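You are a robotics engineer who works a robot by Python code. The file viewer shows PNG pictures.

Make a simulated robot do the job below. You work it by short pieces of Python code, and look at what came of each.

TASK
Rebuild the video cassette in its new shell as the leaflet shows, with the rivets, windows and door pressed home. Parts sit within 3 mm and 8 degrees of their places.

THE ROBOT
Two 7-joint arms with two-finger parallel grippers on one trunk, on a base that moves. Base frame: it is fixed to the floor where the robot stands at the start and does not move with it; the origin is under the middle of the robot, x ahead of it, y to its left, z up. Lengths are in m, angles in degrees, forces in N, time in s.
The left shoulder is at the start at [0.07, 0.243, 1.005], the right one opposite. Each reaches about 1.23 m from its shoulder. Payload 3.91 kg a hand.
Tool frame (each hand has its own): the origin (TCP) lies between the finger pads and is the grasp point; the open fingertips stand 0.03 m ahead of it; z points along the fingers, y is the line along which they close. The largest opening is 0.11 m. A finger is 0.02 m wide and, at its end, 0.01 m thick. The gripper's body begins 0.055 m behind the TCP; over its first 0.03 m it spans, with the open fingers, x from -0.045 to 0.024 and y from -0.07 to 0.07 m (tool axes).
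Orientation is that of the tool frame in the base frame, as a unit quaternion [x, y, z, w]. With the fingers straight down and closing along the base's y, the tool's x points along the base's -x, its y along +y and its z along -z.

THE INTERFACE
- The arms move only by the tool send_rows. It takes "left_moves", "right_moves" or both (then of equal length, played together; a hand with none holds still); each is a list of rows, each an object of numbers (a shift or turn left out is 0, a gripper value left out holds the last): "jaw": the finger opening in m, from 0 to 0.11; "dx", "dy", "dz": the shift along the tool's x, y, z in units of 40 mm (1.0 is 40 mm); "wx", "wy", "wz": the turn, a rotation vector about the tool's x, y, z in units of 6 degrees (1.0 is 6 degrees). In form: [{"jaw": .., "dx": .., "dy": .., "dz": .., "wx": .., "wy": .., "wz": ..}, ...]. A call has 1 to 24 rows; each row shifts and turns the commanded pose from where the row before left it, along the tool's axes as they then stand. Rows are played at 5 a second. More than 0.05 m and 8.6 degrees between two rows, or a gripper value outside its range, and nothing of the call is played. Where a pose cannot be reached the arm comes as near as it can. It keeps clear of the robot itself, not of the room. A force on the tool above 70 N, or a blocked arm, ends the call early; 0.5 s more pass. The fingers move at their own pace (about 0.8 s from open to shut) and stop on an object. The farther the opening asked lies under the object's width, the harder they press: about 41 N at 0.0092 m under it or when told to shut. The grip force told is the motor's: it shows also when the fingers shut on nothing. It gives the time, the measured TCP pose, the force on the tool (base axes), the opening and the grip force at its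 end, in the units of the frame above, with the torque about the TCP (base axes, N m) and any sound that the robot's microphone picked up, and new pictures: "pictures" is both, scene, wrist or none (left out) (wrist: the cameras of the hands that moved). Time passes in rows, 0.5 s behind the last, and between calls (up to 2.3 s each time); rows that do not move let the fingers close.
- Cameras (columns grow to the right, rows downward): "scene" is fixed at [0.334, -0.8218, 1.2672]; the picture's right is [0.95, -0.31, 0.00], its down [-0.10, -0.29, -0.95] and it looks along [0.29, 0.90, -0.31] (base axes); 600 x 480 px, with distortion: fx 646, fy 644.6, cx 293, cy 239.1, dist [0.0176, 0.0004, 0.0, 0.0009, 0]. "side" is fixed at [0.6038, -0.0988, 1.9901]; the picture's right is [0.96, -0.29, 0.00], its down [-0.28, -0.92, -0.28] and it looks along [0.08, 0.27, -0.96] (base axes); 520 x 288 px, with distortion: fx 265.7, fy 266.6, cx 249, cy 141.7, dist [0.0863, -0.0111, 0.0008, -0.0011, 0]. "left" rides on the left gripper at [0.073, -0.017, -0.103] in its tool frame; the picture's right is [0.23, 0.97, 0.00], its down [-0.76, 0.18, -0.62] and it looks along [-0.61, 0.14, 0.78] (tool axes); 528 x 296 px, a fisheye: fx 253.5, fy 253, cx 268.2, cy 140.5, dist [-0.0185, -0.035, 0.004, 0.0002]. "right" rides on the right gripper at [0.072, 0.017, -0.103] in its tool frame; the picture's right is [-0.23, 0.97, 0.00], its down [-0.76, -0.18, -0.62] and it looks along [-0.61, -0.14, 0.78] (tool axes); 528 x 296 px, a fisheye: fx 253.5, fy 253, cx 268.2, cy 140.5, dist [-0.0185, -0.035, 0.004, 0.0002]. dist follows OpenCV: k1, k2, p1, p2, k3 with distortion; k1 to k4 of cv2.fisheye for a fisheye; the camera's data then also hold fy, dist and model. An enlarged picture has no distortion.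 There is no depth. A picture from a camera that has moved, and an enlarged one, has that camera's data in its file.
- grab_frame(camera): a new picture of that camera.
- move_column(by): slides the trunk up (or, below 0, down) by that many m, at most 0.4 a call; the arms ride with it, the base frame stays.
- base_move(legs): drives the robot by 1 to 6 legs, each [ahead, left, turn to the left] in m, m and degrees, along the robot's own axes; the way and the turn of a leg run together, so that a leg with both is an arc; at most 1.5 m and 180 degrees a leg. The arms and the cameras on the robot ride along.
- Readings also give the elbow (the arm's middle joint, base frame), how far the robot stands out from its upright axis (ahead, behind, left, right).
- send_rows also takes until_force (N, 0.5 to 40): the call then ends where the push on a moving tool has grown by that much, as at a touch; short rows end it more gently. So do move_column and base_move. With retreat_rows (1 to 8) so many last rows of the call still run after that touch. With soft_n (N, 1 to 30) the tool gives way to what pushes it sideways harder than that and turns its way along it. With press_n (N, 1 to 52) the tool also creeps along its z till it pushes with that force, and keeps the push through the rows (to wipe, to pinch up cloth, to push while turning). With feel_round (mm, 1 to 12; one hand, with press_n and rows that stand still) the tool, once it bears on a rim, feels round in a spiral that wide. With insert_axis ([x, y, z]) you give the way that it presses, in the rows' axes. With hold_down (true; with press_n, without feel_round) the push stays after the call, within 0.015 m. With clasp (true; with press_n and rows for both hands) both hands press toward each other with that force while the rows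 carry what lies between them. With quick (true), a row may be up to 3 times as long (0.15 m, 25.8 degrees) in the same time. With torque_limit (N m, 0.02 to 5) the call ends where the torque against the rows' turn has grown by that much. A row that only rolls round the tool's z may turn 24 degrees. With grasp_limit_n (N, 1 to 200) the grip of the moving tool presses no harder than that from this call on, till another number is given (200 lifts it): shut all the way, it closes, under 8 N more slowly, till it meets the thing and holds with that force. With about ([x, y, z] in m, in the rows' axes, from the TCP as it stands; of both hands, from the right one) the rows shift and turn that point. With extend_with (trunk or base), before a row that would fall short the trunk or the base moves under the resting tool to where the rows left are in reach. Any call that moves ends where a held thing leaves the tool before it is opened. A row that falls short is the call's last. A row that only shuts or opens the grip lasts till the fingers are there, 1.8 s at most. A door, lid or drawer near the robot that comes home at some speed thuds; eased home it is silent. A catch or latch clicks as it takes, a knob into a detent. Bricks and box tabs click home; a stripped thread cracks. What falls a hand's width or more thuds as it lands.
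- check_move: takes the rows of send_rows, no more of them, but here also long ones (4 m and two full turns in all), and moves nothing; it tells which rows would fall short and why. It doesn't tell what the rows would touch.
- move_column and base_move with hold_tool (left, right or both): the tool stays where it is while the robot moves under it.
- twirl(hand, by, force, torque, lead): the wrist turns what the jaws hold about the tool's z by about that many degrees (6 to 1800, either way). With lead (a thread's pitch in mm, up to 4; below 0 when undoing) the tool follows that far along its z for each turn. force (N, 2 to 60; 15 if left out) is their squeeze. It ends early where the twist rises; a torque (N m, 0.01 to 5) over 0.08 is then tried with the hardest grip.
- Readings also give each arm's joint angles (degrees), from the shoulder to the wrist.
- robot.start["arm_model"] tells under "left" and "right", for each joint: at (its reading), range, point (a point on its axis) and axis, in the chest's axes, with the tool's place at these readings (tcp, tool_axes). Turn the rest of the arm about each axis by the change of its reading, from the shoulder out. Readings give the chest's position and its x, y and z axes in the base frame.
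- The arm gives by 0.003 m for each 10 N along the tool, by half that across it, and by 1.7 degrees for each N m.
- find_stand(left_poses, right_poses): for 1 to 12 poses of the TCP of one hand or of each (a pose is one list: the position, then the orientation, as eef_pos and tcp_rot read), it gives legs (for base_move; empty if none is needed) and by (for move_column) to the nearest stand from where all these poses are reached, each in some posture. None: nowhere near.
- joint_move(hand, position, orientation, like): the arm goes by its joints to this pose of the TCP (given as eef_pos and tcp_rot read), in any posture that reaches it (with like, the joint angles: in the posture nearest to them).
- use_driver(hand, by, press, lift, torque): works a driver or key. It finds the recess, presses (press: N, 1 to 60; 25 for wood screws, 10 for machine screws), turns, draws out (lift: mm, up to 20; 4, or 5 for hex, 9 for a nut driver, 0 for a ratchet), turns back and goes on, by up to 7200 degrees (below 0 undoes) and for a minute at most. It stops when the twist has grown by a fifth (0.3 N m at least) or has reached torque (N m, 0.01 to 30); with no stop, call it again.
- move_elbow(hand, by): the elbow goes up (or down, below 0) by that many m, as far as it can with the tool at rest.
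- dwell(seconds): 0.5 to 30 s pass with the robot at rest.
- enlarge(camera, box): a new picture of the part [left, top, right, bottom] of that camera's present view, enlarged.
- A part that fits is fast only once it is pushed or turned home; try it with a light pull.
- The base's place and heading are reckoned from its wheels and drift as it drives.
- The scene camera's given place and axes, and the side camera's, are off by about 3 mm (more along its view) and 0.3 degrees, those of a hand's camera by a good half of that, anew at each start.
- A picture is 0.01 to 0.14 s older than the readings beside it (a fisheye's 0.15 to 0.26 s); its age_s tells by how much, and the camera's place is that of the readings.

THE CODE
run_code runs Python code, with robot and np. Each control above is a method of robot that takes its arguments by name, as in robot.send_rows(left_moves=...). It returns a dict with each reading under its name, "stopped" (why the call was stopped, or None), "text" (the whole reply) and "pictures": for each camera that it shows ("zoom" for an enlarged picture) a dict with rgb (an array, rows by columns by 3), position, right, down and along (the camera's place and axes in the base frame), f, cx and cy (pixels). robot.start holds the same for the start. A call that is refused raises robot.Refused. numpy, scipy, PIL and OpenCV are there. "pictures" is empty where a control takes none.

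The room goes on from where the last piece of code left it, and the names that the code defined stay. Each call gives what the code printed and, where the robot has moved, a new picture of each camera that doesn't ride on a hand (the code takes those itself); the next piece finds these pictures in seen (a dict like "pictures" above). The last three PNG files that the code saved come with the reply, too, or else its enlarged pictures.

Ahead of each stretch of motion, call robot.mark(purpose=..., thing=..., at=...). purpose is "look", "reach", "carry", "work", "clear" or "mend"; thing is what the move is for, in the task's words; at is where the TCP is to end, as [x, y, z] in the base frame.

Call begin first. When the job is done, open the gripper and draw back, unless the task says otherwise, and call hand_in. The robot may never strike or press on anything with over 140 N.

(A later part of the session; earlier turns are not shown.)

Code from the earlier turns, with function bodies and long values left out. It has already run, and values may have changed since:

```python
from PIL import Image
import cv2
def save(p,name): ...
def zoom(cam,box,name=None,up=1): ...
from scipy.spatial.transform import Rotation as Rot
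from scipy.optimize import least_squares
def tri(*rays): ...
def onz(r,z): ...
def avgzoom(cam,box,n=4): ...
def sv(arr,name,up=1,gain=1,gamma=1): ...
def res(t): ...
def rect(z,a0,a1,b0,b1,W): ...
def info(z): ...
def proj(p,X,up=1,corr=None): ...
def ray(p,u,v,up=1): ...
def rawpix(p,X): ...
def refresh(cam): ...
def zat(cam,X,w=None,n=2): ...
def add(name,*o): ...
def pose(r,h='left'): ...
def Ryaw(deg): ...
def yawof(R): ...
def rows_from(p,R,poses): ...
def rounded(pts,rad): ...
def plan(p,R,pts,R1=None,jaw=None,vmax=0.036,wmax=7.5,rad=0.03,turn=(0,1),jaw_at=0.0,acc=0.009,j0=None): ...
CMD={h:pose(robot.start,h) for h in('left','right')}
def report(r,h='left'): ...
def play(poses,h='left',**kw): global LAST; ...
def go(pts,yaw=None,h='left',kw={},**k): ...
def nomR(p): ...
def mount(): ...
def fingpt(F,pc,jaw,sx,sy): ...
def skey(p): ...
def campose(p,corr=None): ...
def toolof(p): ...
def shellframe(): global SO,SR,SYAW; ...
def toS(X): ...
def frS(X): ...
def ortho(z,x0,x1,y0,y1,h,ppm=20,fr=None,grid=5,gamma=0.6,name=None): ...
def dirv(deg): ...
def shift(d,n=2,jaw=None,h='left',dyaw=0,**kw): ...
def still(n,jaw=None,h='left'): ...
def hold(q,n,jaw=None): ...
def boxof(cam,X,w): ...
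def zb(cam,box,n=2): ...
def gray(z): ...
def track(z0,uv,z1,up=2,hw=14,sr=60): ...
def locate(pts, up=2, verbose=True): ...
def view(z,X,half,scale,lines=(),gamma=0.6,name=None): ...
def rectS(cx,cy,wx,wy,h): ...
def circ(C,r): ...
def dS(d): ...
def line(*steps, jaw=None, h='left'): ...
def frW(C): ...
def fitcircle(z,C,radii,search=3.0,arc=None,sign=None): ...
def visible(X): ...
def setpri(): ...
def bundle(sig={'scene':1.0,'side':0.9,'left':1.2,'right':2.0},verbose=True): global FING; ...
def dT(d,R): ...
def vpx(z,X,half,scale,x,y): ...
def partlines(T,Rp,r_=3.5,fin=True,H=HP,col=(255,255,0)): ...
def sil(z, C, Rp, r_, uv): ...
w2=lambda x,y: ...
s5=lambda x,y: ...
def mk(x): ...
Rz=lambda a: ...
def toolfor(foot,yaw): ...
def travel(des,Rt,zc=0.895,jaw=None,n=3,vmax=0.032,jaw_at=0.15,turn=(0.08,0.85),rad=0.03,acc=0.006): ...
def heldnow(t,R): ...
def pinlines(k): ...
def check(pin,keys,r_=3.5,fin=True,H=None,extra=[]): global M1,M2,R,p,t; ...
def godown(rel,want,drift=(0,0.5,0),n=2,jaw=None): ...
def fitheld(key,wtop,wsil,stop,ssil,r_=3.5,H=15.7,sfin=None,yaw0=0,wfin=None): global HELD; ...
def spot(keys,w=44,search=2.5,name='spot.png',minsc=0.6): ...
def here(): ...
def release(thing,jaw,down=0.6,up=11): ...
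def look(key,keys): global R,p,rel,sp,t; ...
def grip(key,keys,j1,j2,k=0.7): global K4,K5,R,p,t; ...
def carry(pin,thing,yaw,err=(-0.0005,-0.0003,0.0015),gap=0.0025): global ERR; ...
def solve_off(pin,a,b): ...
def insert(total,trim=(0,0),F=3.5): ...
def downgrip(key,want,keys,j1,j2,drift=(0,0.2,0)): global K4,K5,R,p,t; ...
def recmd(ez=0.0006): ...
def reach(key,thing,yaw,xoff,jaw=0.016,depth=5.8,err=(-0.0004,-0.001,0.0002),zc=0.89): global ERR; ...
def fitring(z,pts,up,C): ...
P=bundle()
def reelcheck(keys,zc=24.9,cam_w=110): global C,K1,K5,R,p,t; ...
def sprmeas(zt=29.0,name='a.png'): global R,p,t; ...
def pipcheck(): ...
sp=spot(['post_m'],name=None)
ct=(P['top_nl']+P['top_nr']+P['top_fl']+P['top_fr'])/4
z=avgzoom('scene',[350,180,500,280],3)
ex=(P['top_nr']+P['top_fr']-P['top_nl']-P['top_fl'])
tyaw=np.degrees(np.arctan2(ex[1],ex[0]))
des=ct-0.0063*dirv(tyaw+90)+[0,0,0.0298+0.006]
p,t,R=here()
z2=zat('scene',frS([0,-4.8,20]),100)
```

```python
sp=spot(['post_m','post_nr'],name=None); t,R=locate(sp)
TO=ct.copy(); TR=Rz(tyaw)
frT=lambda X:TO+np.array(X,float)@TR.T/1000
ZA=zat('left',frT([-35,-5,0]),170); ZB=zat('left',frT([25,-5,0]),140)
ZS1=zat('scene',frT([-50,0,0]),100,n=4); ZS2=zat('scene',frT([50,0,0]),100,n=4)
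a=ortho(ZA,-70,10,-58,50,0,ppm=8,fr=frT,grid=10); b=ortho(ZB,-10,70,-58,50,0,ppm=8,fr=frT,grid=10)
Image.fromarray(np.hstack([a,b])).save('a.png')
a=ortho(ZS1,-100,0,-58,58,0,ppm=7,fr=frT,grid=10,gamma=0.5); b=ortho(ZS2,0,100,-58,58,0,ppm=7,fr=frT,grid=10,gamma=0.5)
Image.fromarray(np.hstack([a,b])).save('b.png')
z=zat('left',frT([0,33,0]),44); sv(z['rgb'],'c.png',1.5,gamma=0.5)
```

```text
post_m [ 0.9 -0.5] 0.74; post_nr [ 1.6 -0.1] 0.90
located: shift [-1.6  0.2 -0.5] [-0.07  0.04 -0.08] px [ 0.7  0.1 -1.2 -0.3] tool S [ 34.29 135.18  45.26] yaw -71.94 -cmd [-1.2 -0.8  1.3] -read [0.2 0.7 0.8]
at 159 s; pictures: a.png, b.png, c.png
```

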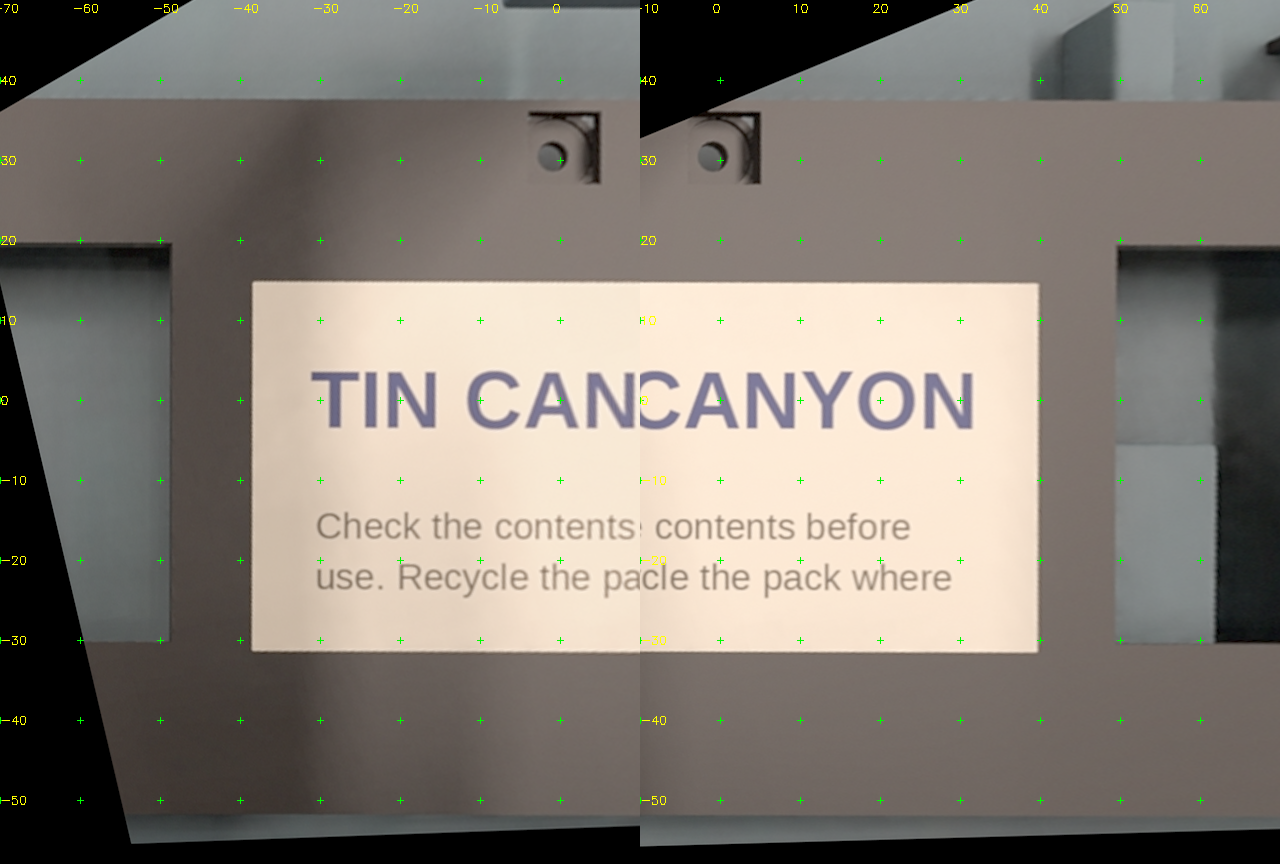

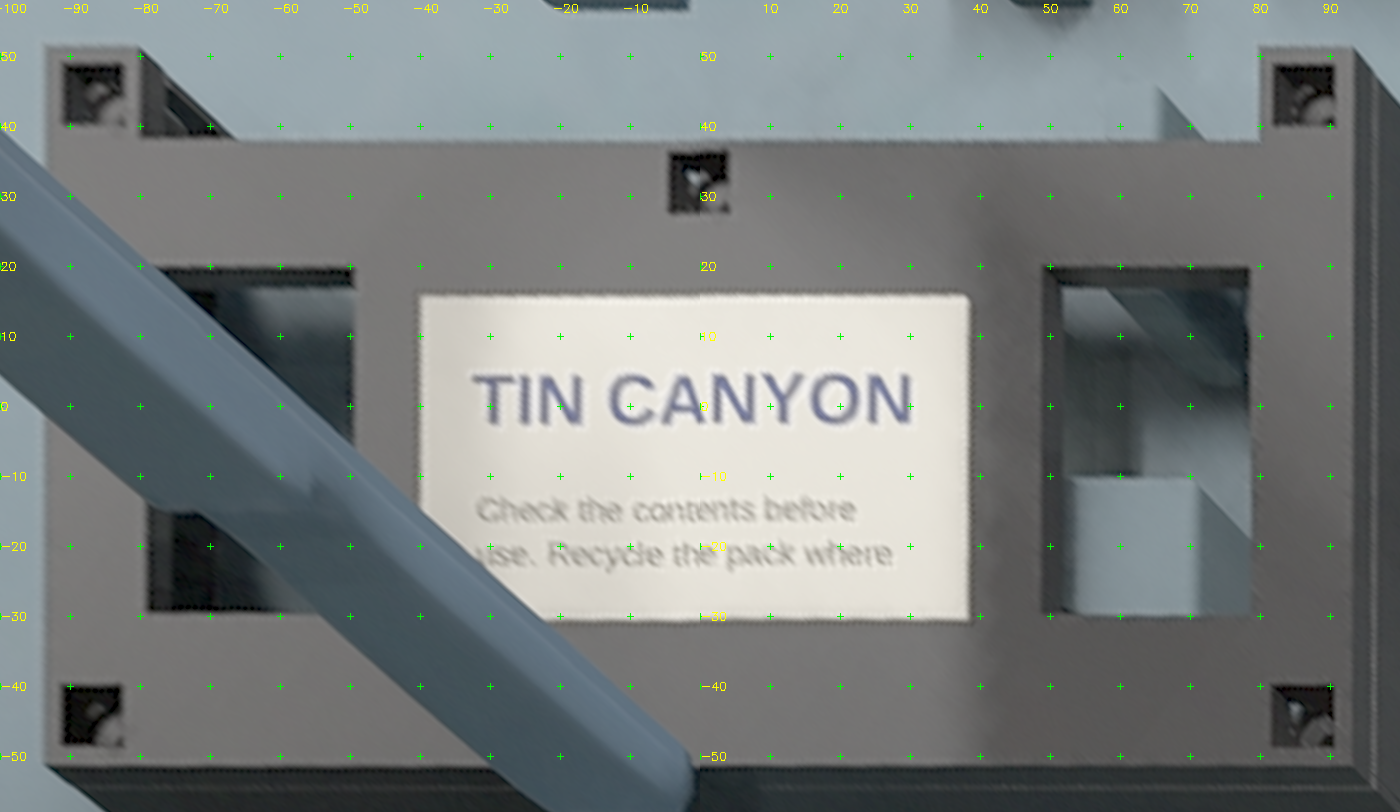

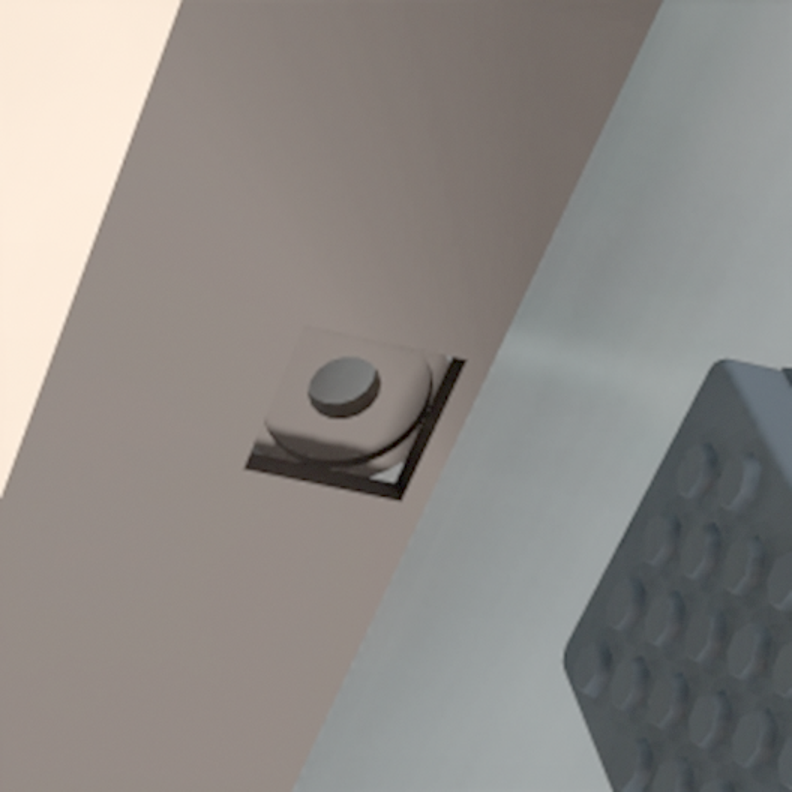

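```python
from scipy.ndimage import map_coordinates,gaussian_filter,gaussian_filter1d
def edgepts(z,A,B,srch=1.2,n=None,sign=0,minc=0.06,step=2.0,nrm=None):
    # edge points along world segment A-B; search srch mm in the image normal; returns (s, uv)
    if '_g' not in z: z['_g']=gaussian_filter(np.log(np.clip(np.asarray(z['rgb'],float),0,None)+14),(0.7,0.7,0))
    G=z['_g']; L=np.linalg.norm(B-A)*1000; n=n or max(2,int(L/step)); out=[]
    for s in (np.arange(n)+0.5)/n:
        X=A+(B-A)*s; o,Rc=campose(z)
        if (X-o)@Rc[:,2]<0.02: continue
        u=proj(z,X)[0]; tg=proj(z,X+(B-A)*1e-3)[0]-u; tg/=np.linalg.norm(tg); nn=np.array([-tg[1],tg[0]])
        ppm=z['f']/((X-o)@Rc[:,2])/1000
        if nrm is not None:
            k=(proj(z,X+nrm*1e-3)[0]-u)@nn; nn=nn*np.sign(k); ppm=max(abs(k),0.35*ppm)
        w=srch*ppm+2; ds=np.arange(-w,w+.01,0.25); al=np.linspace(-2,2,5)
        Q=u+ds[:,None,None]*nn+al[None,:,None]*tg
        if Q.min()<3 or Q[...,0].max()>G.shape[1]-4 or Q[...,1].max()>G.shape[0]-4: continue
        v=np.stack([map_coordinates(G[...,k],[Q[...,1],Q[...,0]],order=1).mean(1) for k in range(3)],-1)
        if v.min()<np.log(14.5): continue
        lin=np.exp(v); g=np.gradient(lin,axis=0)*4/lin.mean(0); m=np.linalg.norm(g,axis=1)/1.73 if sign==0 else sign*g.mean(1)
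        m=gaussian_filter1d(m,2); i=m.argmax()
        if i<3 or i>len(ds)-4 or m[i]<minc: continue
        d=ds[i]+0.25*0.5*(m[i-1]-m[i+1])/(m[i-1]-2*m[i]+m[i+1]); out.append((s,u+d*nn))
    return out
def edgeres(z,A,B,uv):
    # signed distance (mm at the object) of picture points from the projected line
    a,b=proj(z,np.array([A,B])); tg=(b-a)/np.linalg.norm(b-a); return (uv-a)@np.array([-tg[1],tg[0]])
TD=dict(W=93.5,D=51.2,nx=80.,ny=38.,lx=39.2,l0=-30.8,l1=15.5,w0=49.,w1=79.,v0=-30.,v1=20.,q=4.5,lz=0.1)
def topedges(d):
    E={}; 
    def seg(k,a,b,nr,sg=0,z=0): E[k]=(np.array([*a,z],float),np.array([*b,z],float),np.array([*nr,0.]),sg)
    W,D=d['W'],d['D']
    seg('near',(-W+2,-D),(W-2,-D),(0,-1)); seg('left',(-W,-D+2),(-W,D-2),(-1,0)); seg('right',(W,-D+2),(W,D-2),(1,0))
    seg('notch',(-64,d['ny']),(62,d['ny']),(0,1),1)
    for s,nm in((-1,'L'),(1,'R')):
        seg('ear'+nm,(s*(d['nx']+1),D),(s*(W-1),D),(0,1),1); seg('earin'+nm,(s*d['nx'],d['ny']+1),(s*d['nx'],D-1),(-s,0))
        seg('lab'+nm,(s*d['lx'],d['l0']+1),(s*d['lx'],d['l1']-1),(s,0),-1,d['lz'])
        seg('wi'+nm,(s*d['w0'],d['v0']+1),(s*d['w0'],d['v1']-1),(s,0)); seg('wo'+nm,(s*d['w1'],d['v0']+1),(s*d['w1'],d['v1']-1),(-s,0))
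        seg('wn'+nm,(s*(d['w0']+1),d['v0']),(s*(d['w1']-1),d['v0']),(0,1)); seg('wf'+nm,(s*(d['w0']+1),d['v1']),(s*(d['w1']-1),d['v1']),(0,-1))
    seg('labn',(-d['lx']+1,d['l0']),(d['lx']-1,d['l0']),(0,-1),-1,d['lz']); seg('labf',(-d['lx']+1,d['l1']),(d['lx']-1,d['l1']),(0,1),-1,d['lz'])
    q=d['q']
    for nm,(x,y) in dict(nl=(-86.4,-44.4),nr=(86.4,-44.4),fl=(-86.4,44.4),fr=(86.4,44.4),m=(0,32)).items():
        for j,(ax,ay) in enumerate(((1,0),(-1,0),(0,1),(0,-1))):
            c=np.array([x+ax*q,y+ay*q]); e=np.array([ay,ax])*(q-1.2); seg('q%s%d'%(nm,j),c-e,c+e,(ax,ay),1)
    return E
def fitmodel(zs,O,Rm,edgef,dims,free=(),srchs=(1.5,0.7,0.5),tiltsig=None,skip=lambda z,k:False,verbose=True,zsig=None):
    dims=dict(dims); O0,R0=O.copy(),Rm.copy()
    for sr in srchs:
        E=edgef(dims); M=[]
        for z in zs:
            for k,(a,b,nr,sg) in E.items():
                if skip(z,k): continue
                e=edgepts(z,O+Rm@a/1000,O+Rm@b/1000,sr,sign=sg,nrm=Rm@nr)
                if len(e)>=2: M.append((z,k,np.array([x[1] for x in e])))
        def mk(x): return O+Rm@x[:3]/1000,Rm@Rot.from_rotvec(np.radians(x[3:6])).as_matrix(),{**dims,**dict(zip(free,x[6:]))}
        def f(x,full=False):
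            o,R_,d=mk(x); E=edgef(d); r=[edgeres(z,o+R_@E[k][0]/1000,o+R_@E[k][1]/1000,uv) for z,k,uv in M]
            if full: return r
            r=[a/0.6*min(1,np.sqrt(8/len(a))) for a in r]
            ex=[]
            if tiltsig: ex.append(np.degrees(Rot.from_matrix(R0.T@R_).as_rotvec()[:2])/tiltsig)
            if zsig: ex.append([(o[2]-O0[2])*1000/zsig])
            r=np.concatenate(r); r=r/(1+r**2)**0.25
            return np.concatenate([r]+ex+[(x[6:]-[dims[k] for k in free])/0.5])
        s=least_squares(f,np.r_[np.zeros(6),[dims[k] for k in free]]); rr=f(s.x,True); O,Rm,dims=mk(s.x)
    if verbose: print('n',sum(len(a) for a in rr),'med px',np.median(np.abs(np.concatenate(rr))).round(2),'bad',[(z['cam'][0],k,round(float(np.median(a)),1)) for (z,k,_),a in zip(M,rr) if abs(np.median(a))>1.0 and len(a)>3])
    return O,Rm,dims
def drawmodel(z,O,Rm,E,up=2,gamma=0.55,col=(0,255,0)):
    im=(np.clip(cv2.resize(np.asarray(z['rgb'],np.float32),None,fx=up,fy=up,interpolation=cv2.INTER_CUBIC)/255,0,1)**gamma*255).astype(np.uint8).copy()
    for k,(a,b,_,_) in E.items():
        q=proj(z,np.array([O+Rm@a/1000,O+Rm@b/1000]),up)
        if np.abs(q).max()<2e4: cv2.polylines(im,[np.round(q*16).astype(np.int32)],False,col,1,cv2.LINE_AA,4)
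    return im
ZC=zat('left',frT([-40,5,0]),100); ZD=zat('left',frT([0,25,0]),80); ZE=zat('left',frT([40,-10,0]),90); ZF=zat('left',frT([-35,-35,0]),90); ZG=zat('left',frT([-40,30,0]),90)
O1,R1,TD1=fitmodel([ZC,ZD,ZE,ZF,ZG,ZS1,ZS2],TO+[0,0,0.0005],TR,topedges,TD,free=list(TD))
print(toS(O1).round(2),O1,np.degrees(Rot.from_matrix(SR.T@R1).as_rotvec()).round(2),{k:round(v,2) for k,v in TD1.items()})
print('in tool',(R.T@(O1-t)*1000).round(2))
Image.fromarray(drawmodel(ZS2,O1,R1,topedges(TD1))).save('a.png')
```

```text
n 1177 med px 0.17 bad [('l', 'wiR', -1.2)]
[ 34.69 141.18   9.53] [0.8104 0.147  0.8204] [ 0.04 -0.01  0.48] {'W': np.float64(93.52), 'D': np.float64(51.31), 'nx': np.float64(79.99), 'ny': np.float64(37.95), 'lx': np.float64(38.85), 'l0': np.float64(-30.86), 'l1': np.float64(15.0), 'w0': np.float64(49.11), 'w1': np.float64(79.0), 'v0': np.float64(-29.79), 'v1': np.float64(19.97), 'q': np.float64(4.59), 'lz': np.float64(0.35)}
in tool [-0.52  5.99 35.73]
at 159 s; pictures: a.png
```

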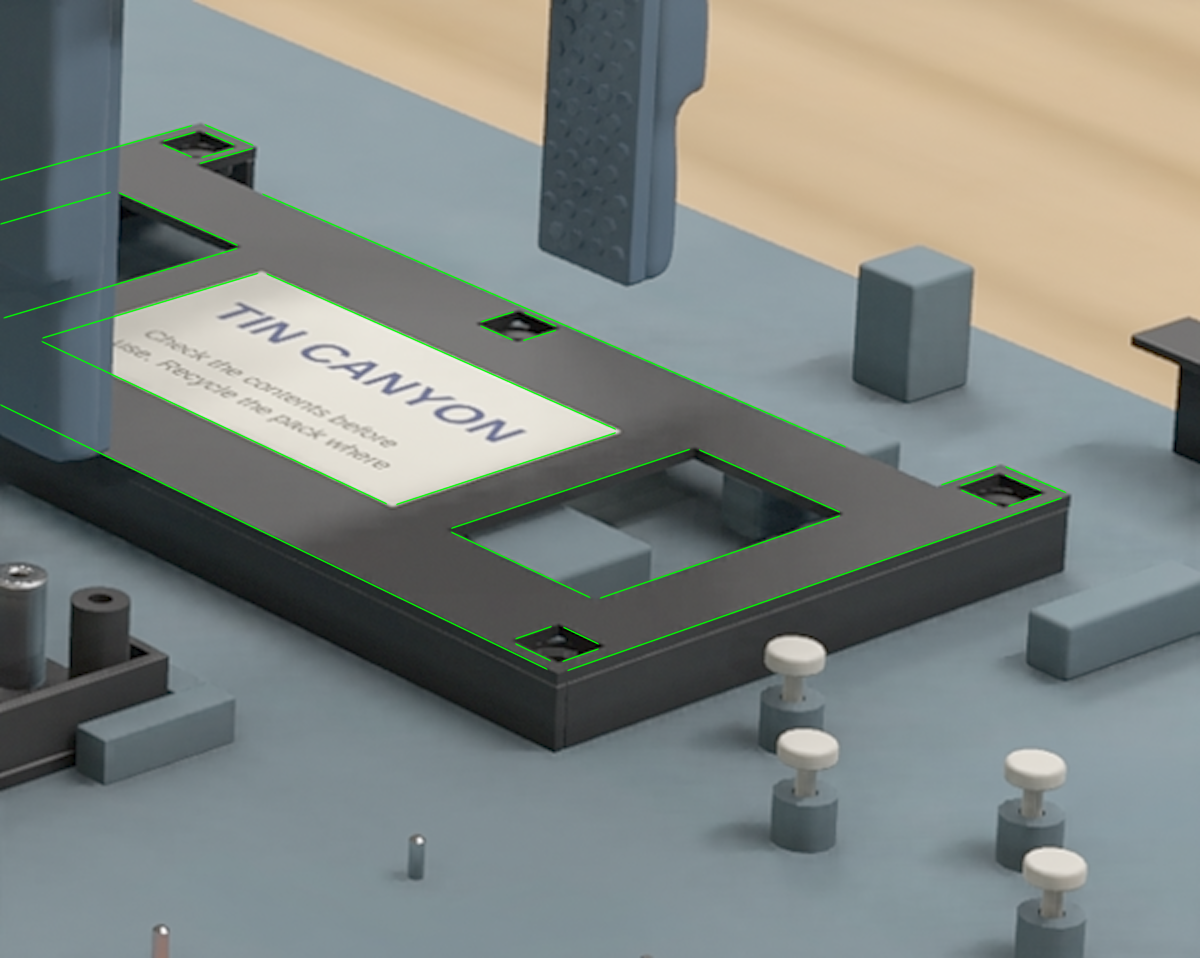

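```python
TD=TD1
d=dT([-0.4,-0.6,0],R); d[2]=0
r=play(line((d+[0,0,-3],1),([0,0,-8.5],2),([0,0,-2.2],1,0.095),([0,0,0],2,0.07)),grasp_limit_n=25)
p,t,R=here(); sp=spot(['post_m','post_nr'],name=None); t,R=locate(sp)
def topfit(O,Rm,wr=True,**kw):
    global ZS1,ZS2,ZW
    fr=lambda X:O+np.array(X,float)@Rm.T/1000
    ZS1=zat('scene',fr([-50,0,-5]),100,n=4); ZS2=zat('scene',fr([50,0,-5]),100,n=4)
    ZW=[zat('left',fr(a),w) for a,w in (([-40,5,0],100),([0,25,0],80),([40,-10,0],90),([-35,-35,0],90),([-40,30,0],90))] if wr else []
    O,Rm,_=fitmodel(ZW+[ZS1,ZS2],O,Rm,topedges,TD,**kw)
    print('top S',toS(O).round(2),'rot',np.degrees(Rot.from_matrix(SR.T@Rm).as_rotvec()).round(2),'in tool',(R.T@(O-t)*1000).round(2),np.degrees(Rot.from_matrix(np.diag([-1,1,-1.])@R.T@Rm).as_rotvec()).round(2))
    return O,Rm
O2,R2=topfit(O1,R1)
Image.fromarray(drawmodel(ZS2,O2,R2,topedges(TD))).save('a.png'); sv(p['rgb'],'b.png',2,gamma=0.6)
```

```text
t 160.8 stop None | tcp [0.8044 0.1454 0.8444] tip z 0.8144 yaw -71.8 tilt [0.23 0.12] | -cmd [-0.9 -0.4  3.2] | F [0.2, 1.3, 2.7] jaw 0.0891 23.1
    left joints allow a turn about the tool's z of: [150.0, -180.0]
post_m [0.5 0.1] 0.82; post_nr [ 0.9 -0.3] 0.89
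located: shift [-0.7  0.2  0.4] [-0.07 -0.05 -0.08] px [ 0.3  0.8 -1.  -1.4] tool S [ 34.95 134.57  33.25] yaw -71.91 -cmd [-1.1 -1.1  3. ] -read [-0.2 -0.6 -0.2]
n 1085 med px 0.45 bad [('l', 'notch', -1.6), ('l', 'labR', 3.0), ('l', 'wiR', 1.7), ('l', 'wfR', -1.8), ('l', 'labn', 1.0), ('l', 'labf', -1.3), ('l', 'near', 2.6), ('l', 'labn', 1.7)]
top S [ 33.64 141.26   9.46] rot [ 0.09 -0.02  0.47] in tool [ 1.19  6.63 23.82] [-0.11 -0.13 -0.2 ]
at 161 s; pictures: scene, side, a.png, b.png
```

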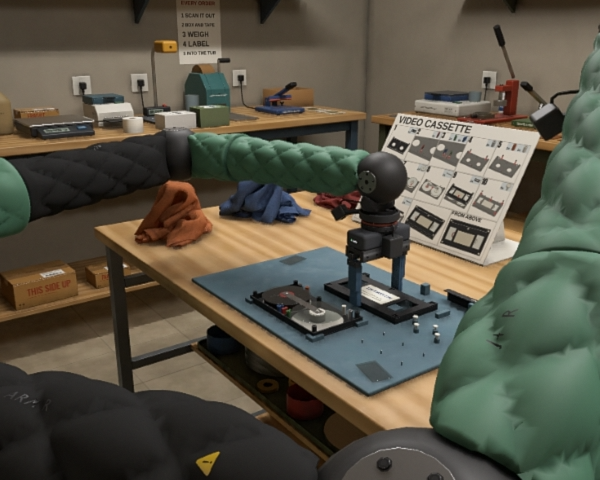

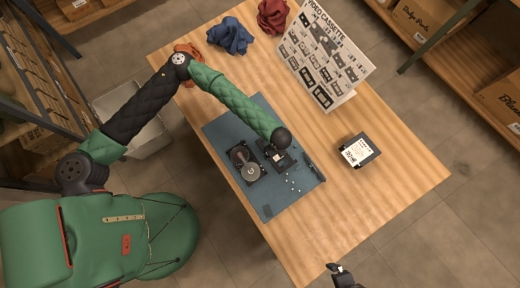

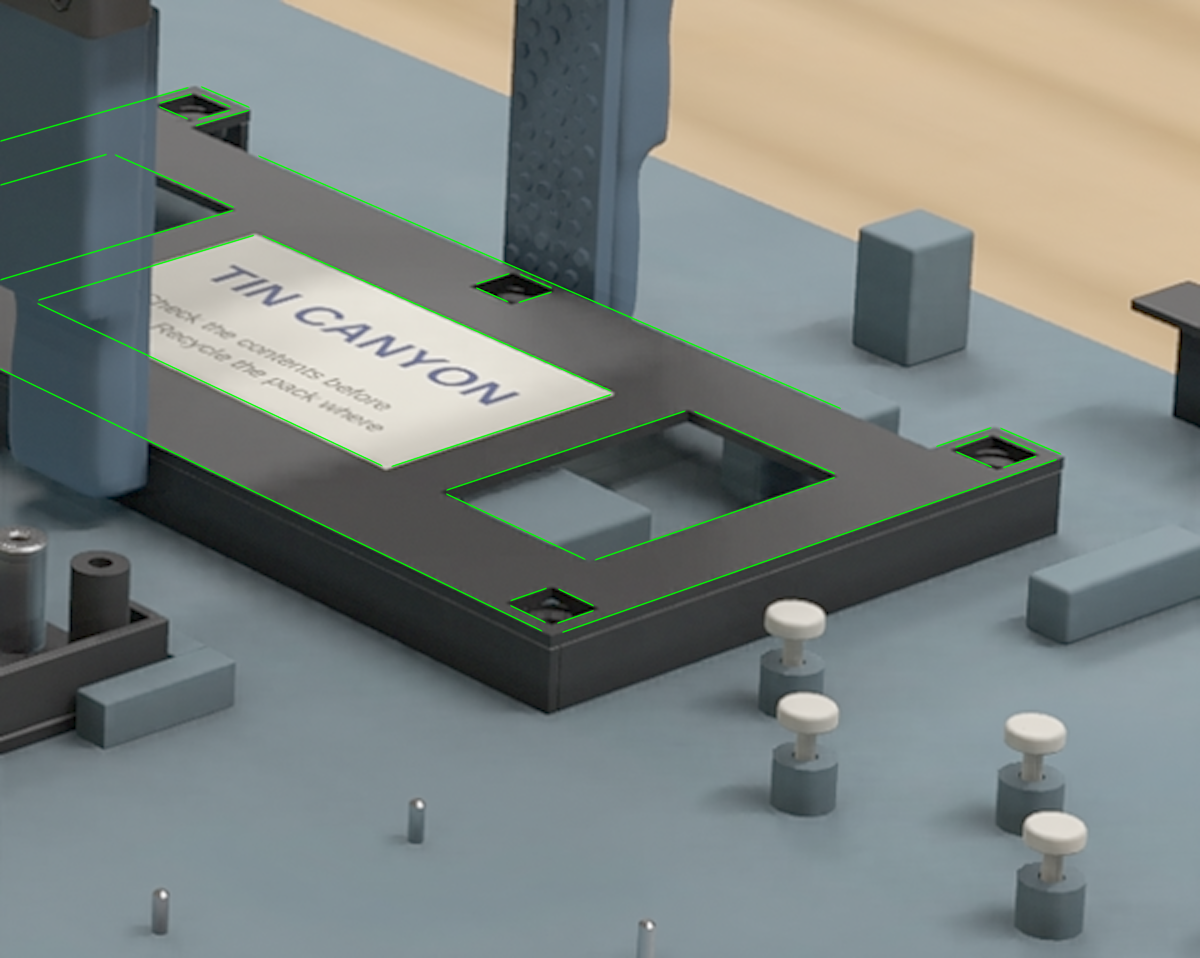

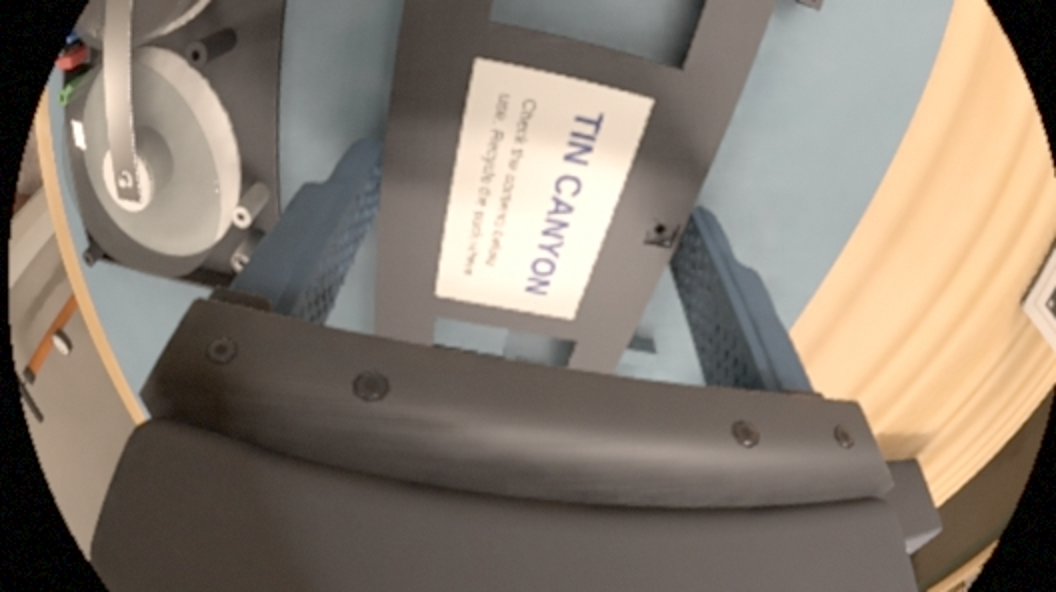

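```python
ZB1=zat('scene',frS([-50,0,8]),100,n=4); ZB2=zat('scene',frS([50,0,8]),100,n=4)
ZBW=zat('left',frS([10,45,0]),110)
a=ortho(ZBW,-40,95,25,65,0,ppm=9,grid=10,gamma=0.5); Image.fromarray(a).save('a.png')
for k in ['post_nl','post_fl','post_m','post_nr','post_fr']:
    z=ZB1 if k[-1]=='l' else ZB2
    X,uv,sc=fitcircle(z,P[k],[1.6,4.15],1.5,sign=[1,0]); print(k,(toS(X)-toS(P[k])).round(2),round(sc,2))
sv(ZB2['rgb'],'b.png',2,gamma=0.5); sv(ZB1['rgb'],'c.png',2,gamma=0.5)
```

```text
post_nl [ 0.2  -0.53  0.  ] 0.65
post_fl [-0.1  -0.53  0.  ] 0.7
post_m [ 0.03 -0.28  0.  ] 0.68
post_nr [0.32 0.07 0.  ] 0.81
post_fr [0.05 0.08 0.  ] 0.69
at 161 s; pictures: a.png, b.png, c.png
```

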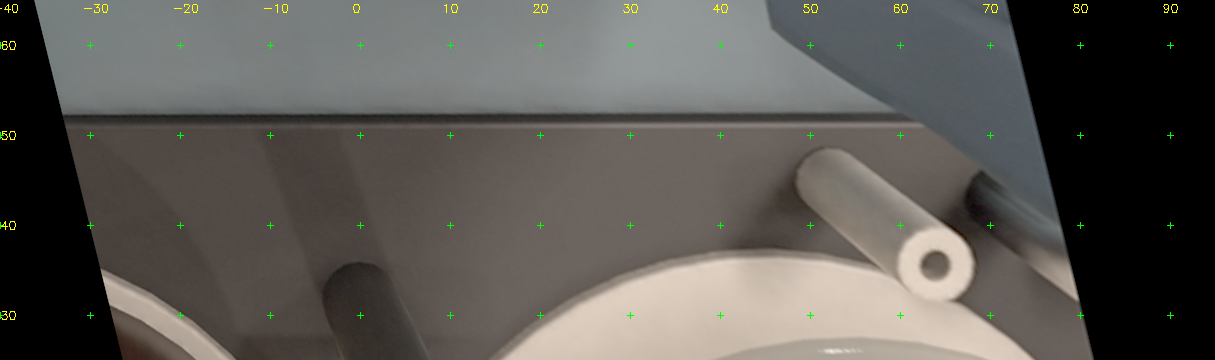

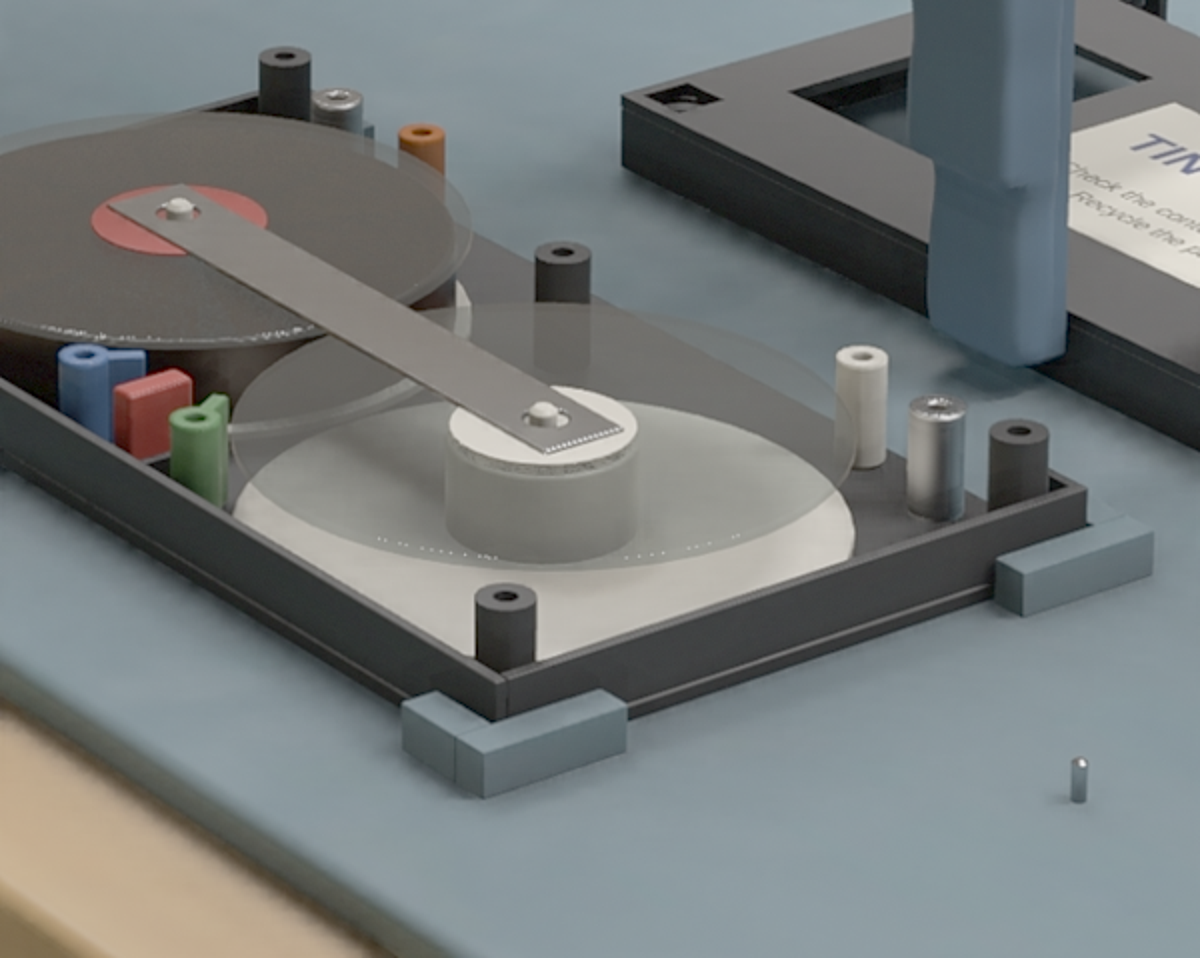

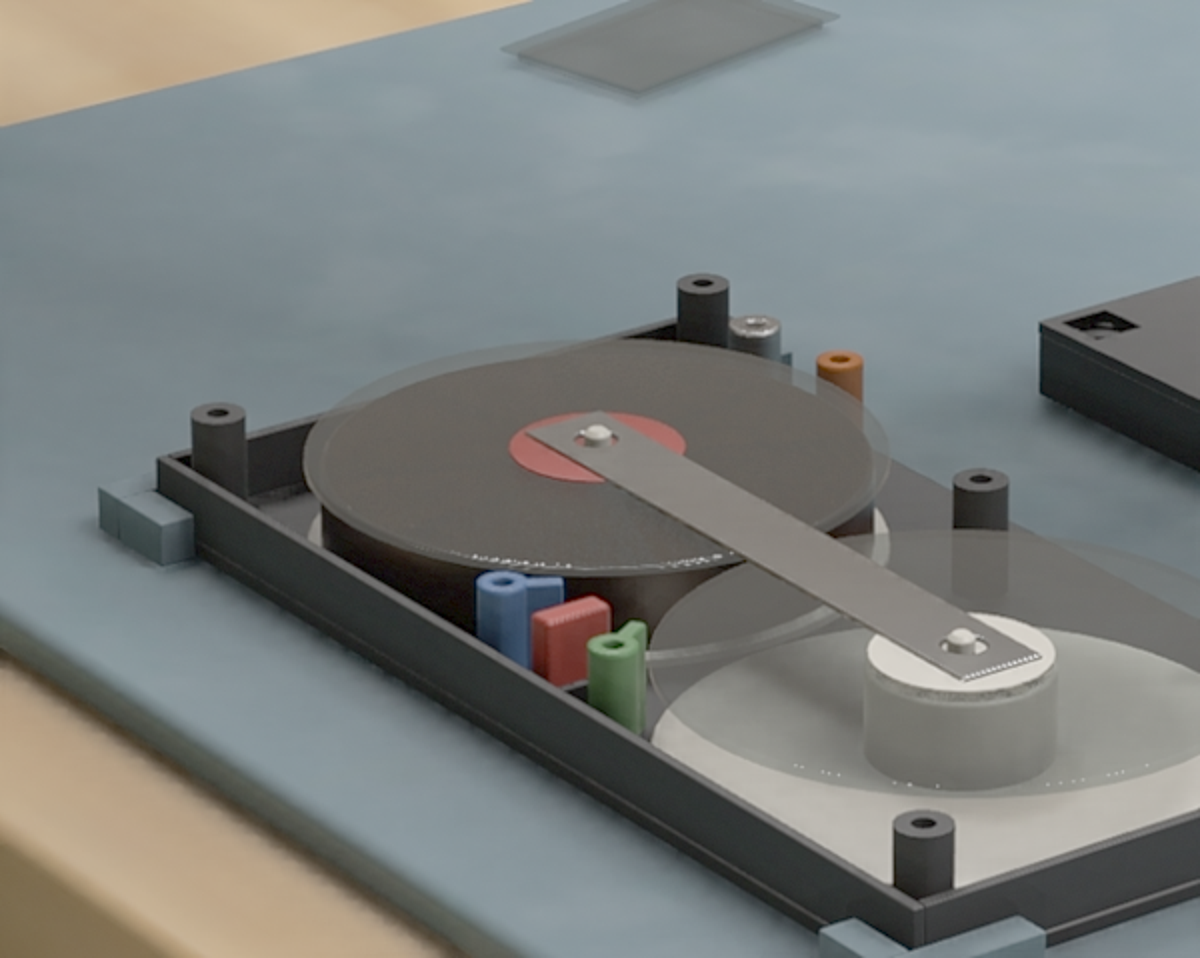

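```python
def shiftshell(dx,dy,da):
    keys=[k for k in P if k.startswith(('post','pin','pip','hole'))]
    new={k:frS(Rz(da)@toS(P[k])+[dx,dy,0]) for k in keys}; P.update(new); shellframe(); print(SO,SYAW)
shiftshell(0.1,-0.24,0.19)
Ow,Rw,_=fitmodel(ZW,O2,R2,topedges,TD)
HT=(R.T@(Ow-t),R.T@Rw); print(HT[0]*1000,np.degrees(Rot.from_matrix(np.diag([-1,1,-1.])@HT[1]).as_rotvec()))
ERR=np.array([-0.0015,-0.0012,0.002])
Rt=Ryaw(SYAW-90+0.05)
des=frS([0,0,33.0])-Rt@HT[0]
robot.mark(purpose='carry',thing='top shell',at=list(des-[0,0,0.012]))
r=travel(des,Rt,zc=0.892,vmax=0.024,acc=0.005,rad=0.02)
p,t,R=here(); sv(p['rgb'],'b.png',2,gamma=0.6)
z=zat('scene',frS([0,0,18]),140); sv(z['rgb'],'a.png',2.2,gamma=0.5)
```

```text
[0.6651 0.1377 0.8109] 17.606932198156507
n 307 med px 0.19 bad []
[ 1.3547  6.5192 23.2206] [-0.1273 -0.1293 -0.0969]
t 164.1 stop None | tcp [0.6598 0.1337 0.8665] tip z 0.8365 yaw -72.3 tilt [0.27 0.37] | -cmd [-1.  -1.9  1.4] | F [0.3, 0.3, -1.1] jaw 0.0891 23.5
    left joints allow a turn about the tool's z of: [170.0, -170.0]
at 164 s; pictures: scene, side, b.png, a.png
```

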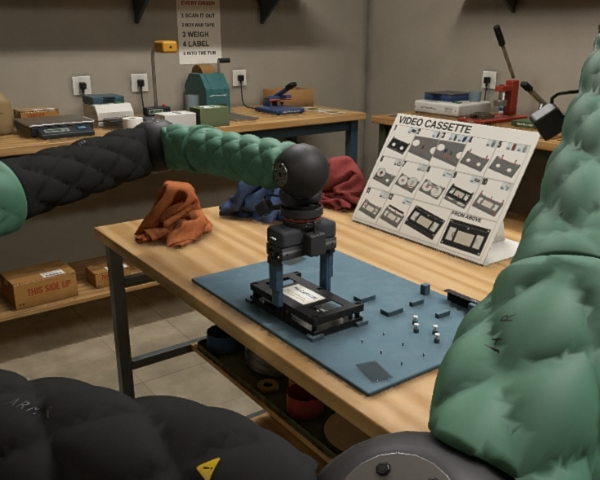

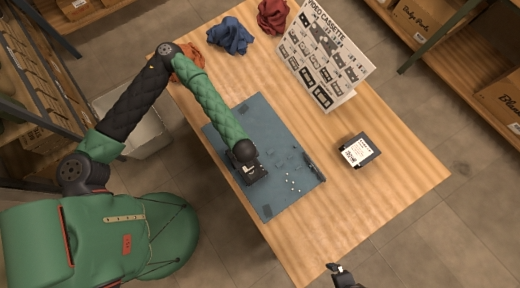

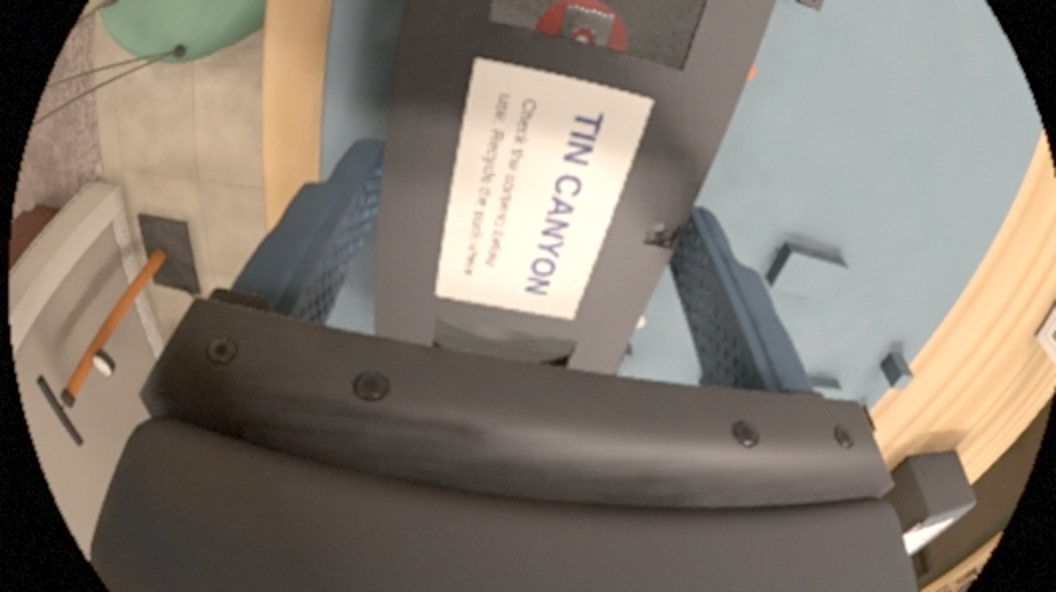

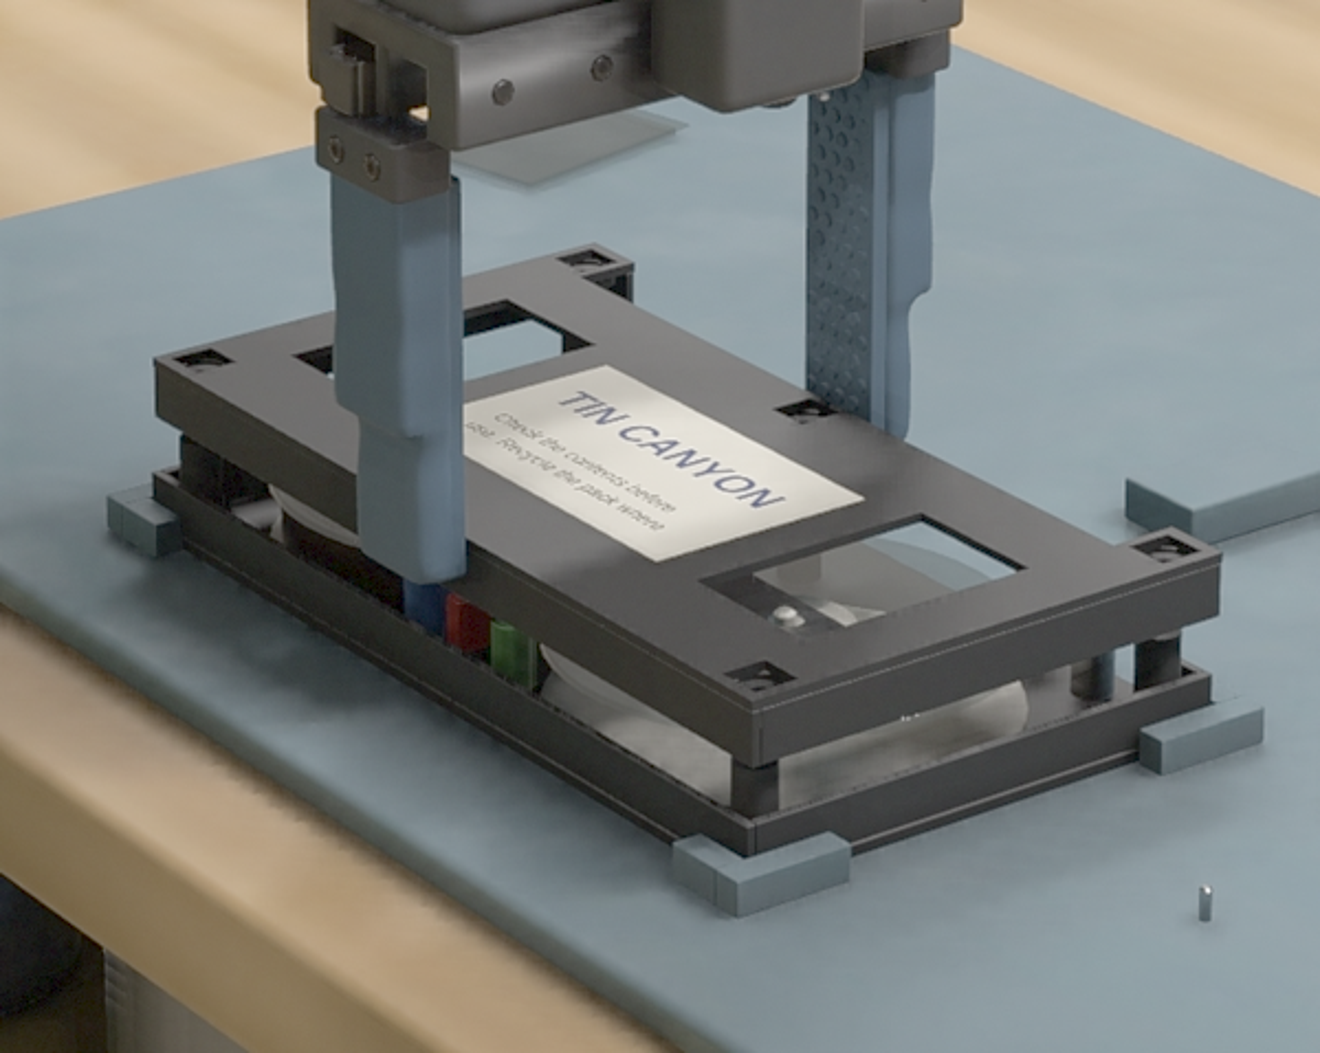

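```python
refresh('scene');refresh('side')
O3,R3=t+R@HT[0],R@HT[1]
def topall(O,Rm):
    global ZS1,ZS2,ZW,ZD
    fr=lambda X:O+np.array(X,float)@Rm.T/1000
    ZS1=zat('scene',fr([-50,0,-5]),100,n=4); ZS2=zat('scene',fr([50,0,-5]),100,n=4); ZD=zat('side',fr([50,0,0]),84,n=6)
    ZW=[zat('left',fr(a),w) for a,w in (([-40,5,0],100),([0,25,0],80),([40,-10,0],90),([-35,-35,0],90),([-40,30,0],90))]
    out=[]
    for nm,zs,kw in (('wrist',ZW,{}),('scene',[ZS1,ZS2],dict(zsig=0.3)),('scene+side',[ZS1,ZS2,ZD],{})):
        O_,R_,_=fitmodel(zs,O,Rm,topedges,TD,srchs=(2,1,0.6,0.5),**kw); out.append((O_,R_))
        print(nm,'top S',toS(O_).round(2),'rot',np.degrees(Rot.from_matrix(SR.T@R_).as_rotvec()).round(2),'in tool',(R.T@(O_-t)*1000).round(2))
    return out
F=topall(O3,R3)
Image.fromarray(drawmodel(ZD,*F[2],topedges(TD),up=2)).save('a.png')
ZP=zat('left',P['pipL'],44); ZO=zat('left',P['pinL2'],44); ZWh=zat('left',P['pinR2'],44)
print([toS(P[k]).round(2) for k in('pinL2','pinR2','pipL')])
ims=[]
for z,X,rr in((ZP,P['pipL'],[1.15,2]),(ZO,P['pinL2']+[0,0,.0018],[1.55,3.5]),(ZWh,P['pinR2']+[0,0,.0018],[1.55,3.5])):
    half=0.008*z['f']/np.linalg.norm(X-z['position']); ims.append(cv2.resize(view(z,X,half,225/half,[(circ(X,r_),(0,255,0)) for r_ in rr]),(450,450)))
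Image.fromarray(np.hstack(ims)).save('b.png')
```

```text
n 319 med px 0.2 bad [('l', 'wiL', 3.0), ('l', 'wiR', -1.1), ('l', 'wiL', 3.1)]
wrist top S [ 1.54  1.   32.46] rot [ 0.16  0.13 -0.02] in tool [ 1.33  6.52 23.23]
n 840 med px 0.11 bad []
scene top S [ 0.22  1.   32.89] rot [ 0.15  0.13 -0.07] in tool [ 2.66  6.53 22.81]
n 1050 med px 0.11 bad []
scene+side top S [ 1.19  0.26 33.4 ] rot [ 0.13  0.11 -0.09] in tool [ 1.69  5.79 22.28]
[array([-51.87,  45.26,  13.86]), array([52.08, 45.03, 13.86]), array([-45.39,  -4.57,  18.9 ])]
at 164 s; pictures: a.png, b.png
```

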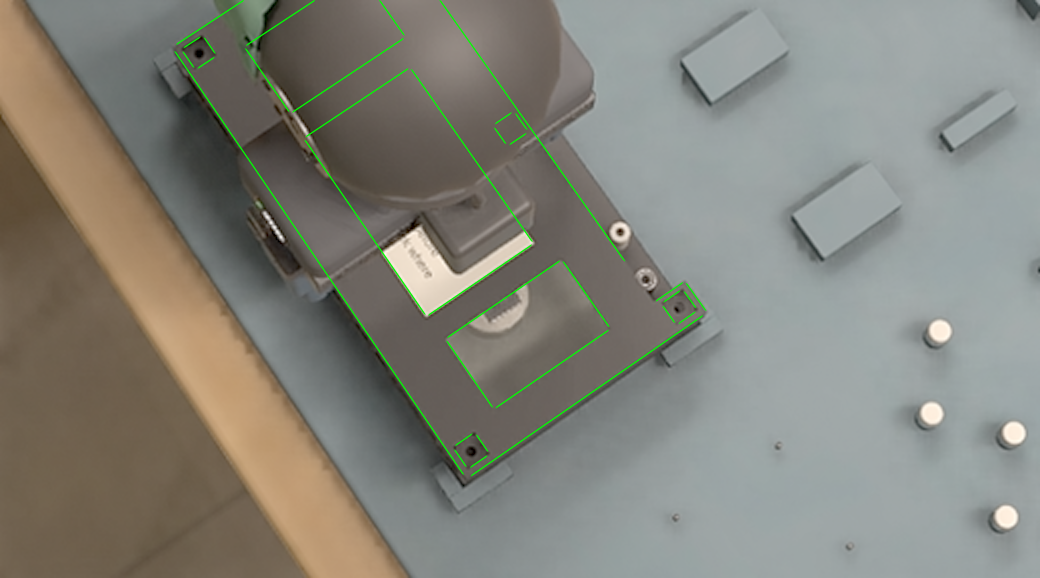

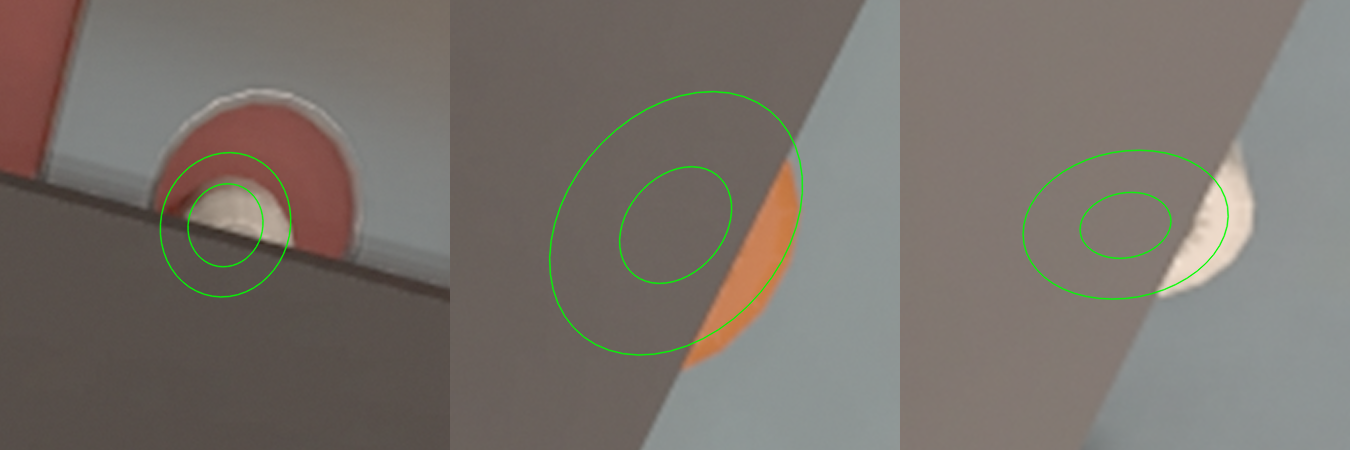

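```python
r=play(line(([-0.9,-0.45,-1.2],1),([0,0,-1.0],1),([0,0,0],2)),until_force=3)
p,t,R=here(); refresh('scene');refresh('side')
F=topall(F[2][0]+dS([-1,-0.3,-2.2]),F[2][1])
def pipview():
    ZP=zat('left',P['pipL'],44); ZO=zat('left',P['pinL2'],44); ZWh=zat('left',P['pinR2'],44); ims=[]
    for z,X,rr in((ZP,P['pipL'],[1.15,2]),(ZO,P['pinL2']+[0,0,.0018],[1.55,3.5]),(ZWh,P['pinR2']+[0,0,.0018],[1.55,3.5])):
        half=0.008*z['f']/np.linalg.norm(X-z['position']); ims.append(cv2.resize(view(z,X,half,225/half,[(circ(X,r_),(0,255,0)) for r_ in rr]),(450,450)))
    Image.fromarray(np.hstack(ims)).save('b.png')
pipview()
def corners(name='a.png'):
    ims=[]
    for z,c in((ZS1,[-93.5,-51.3,14]),(ZS2,[93.5,-51.3,14]),(ZS2,[93.5,51.3,14])):
        ims.append(view(z,frS(c),75,3,gamma=0.45))
    Image.fromarray(np.hstack(ims)).save(name)
corners()
```

```text
t 165.2 stop None | tcp [0.6584 0.1343 0.8643] tip z 0.8343 yaw -72.3 tilt [0.27 0.37] | -cmd [-1.7 -2.   1.4] | F [0.3, -0.1, -0.3] jaw 0.0891 23.8
    left joints allow a turn about the tool's z of: [170.0, -170.0]
n 320 med px 0.16 bad [('l', 'wiR', -1.1), ('l', 'wiL', 3.1)]
wrist top S [ 0.24 -0.09 30.17] rot [ 0.22  0.09 -0.06] in tool [ 1.33  6.52 23.23]
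n 805 med px 0.17 bad []
scene top S [ 0.6  -0.45 30.98] rot [ 0.14  0.09 -0.1 ] in tool [ 0.96  6.16 22.41]
n 1004 med px 0.19 bad []
scene+side top S [-0.11  0.07 30.6 ] rot [ 0.16  0.11 -0.08] in tool [ 1.68  6.68 22.8 ]
at 165 s; pictures: scene, side, b.png, a.png
```

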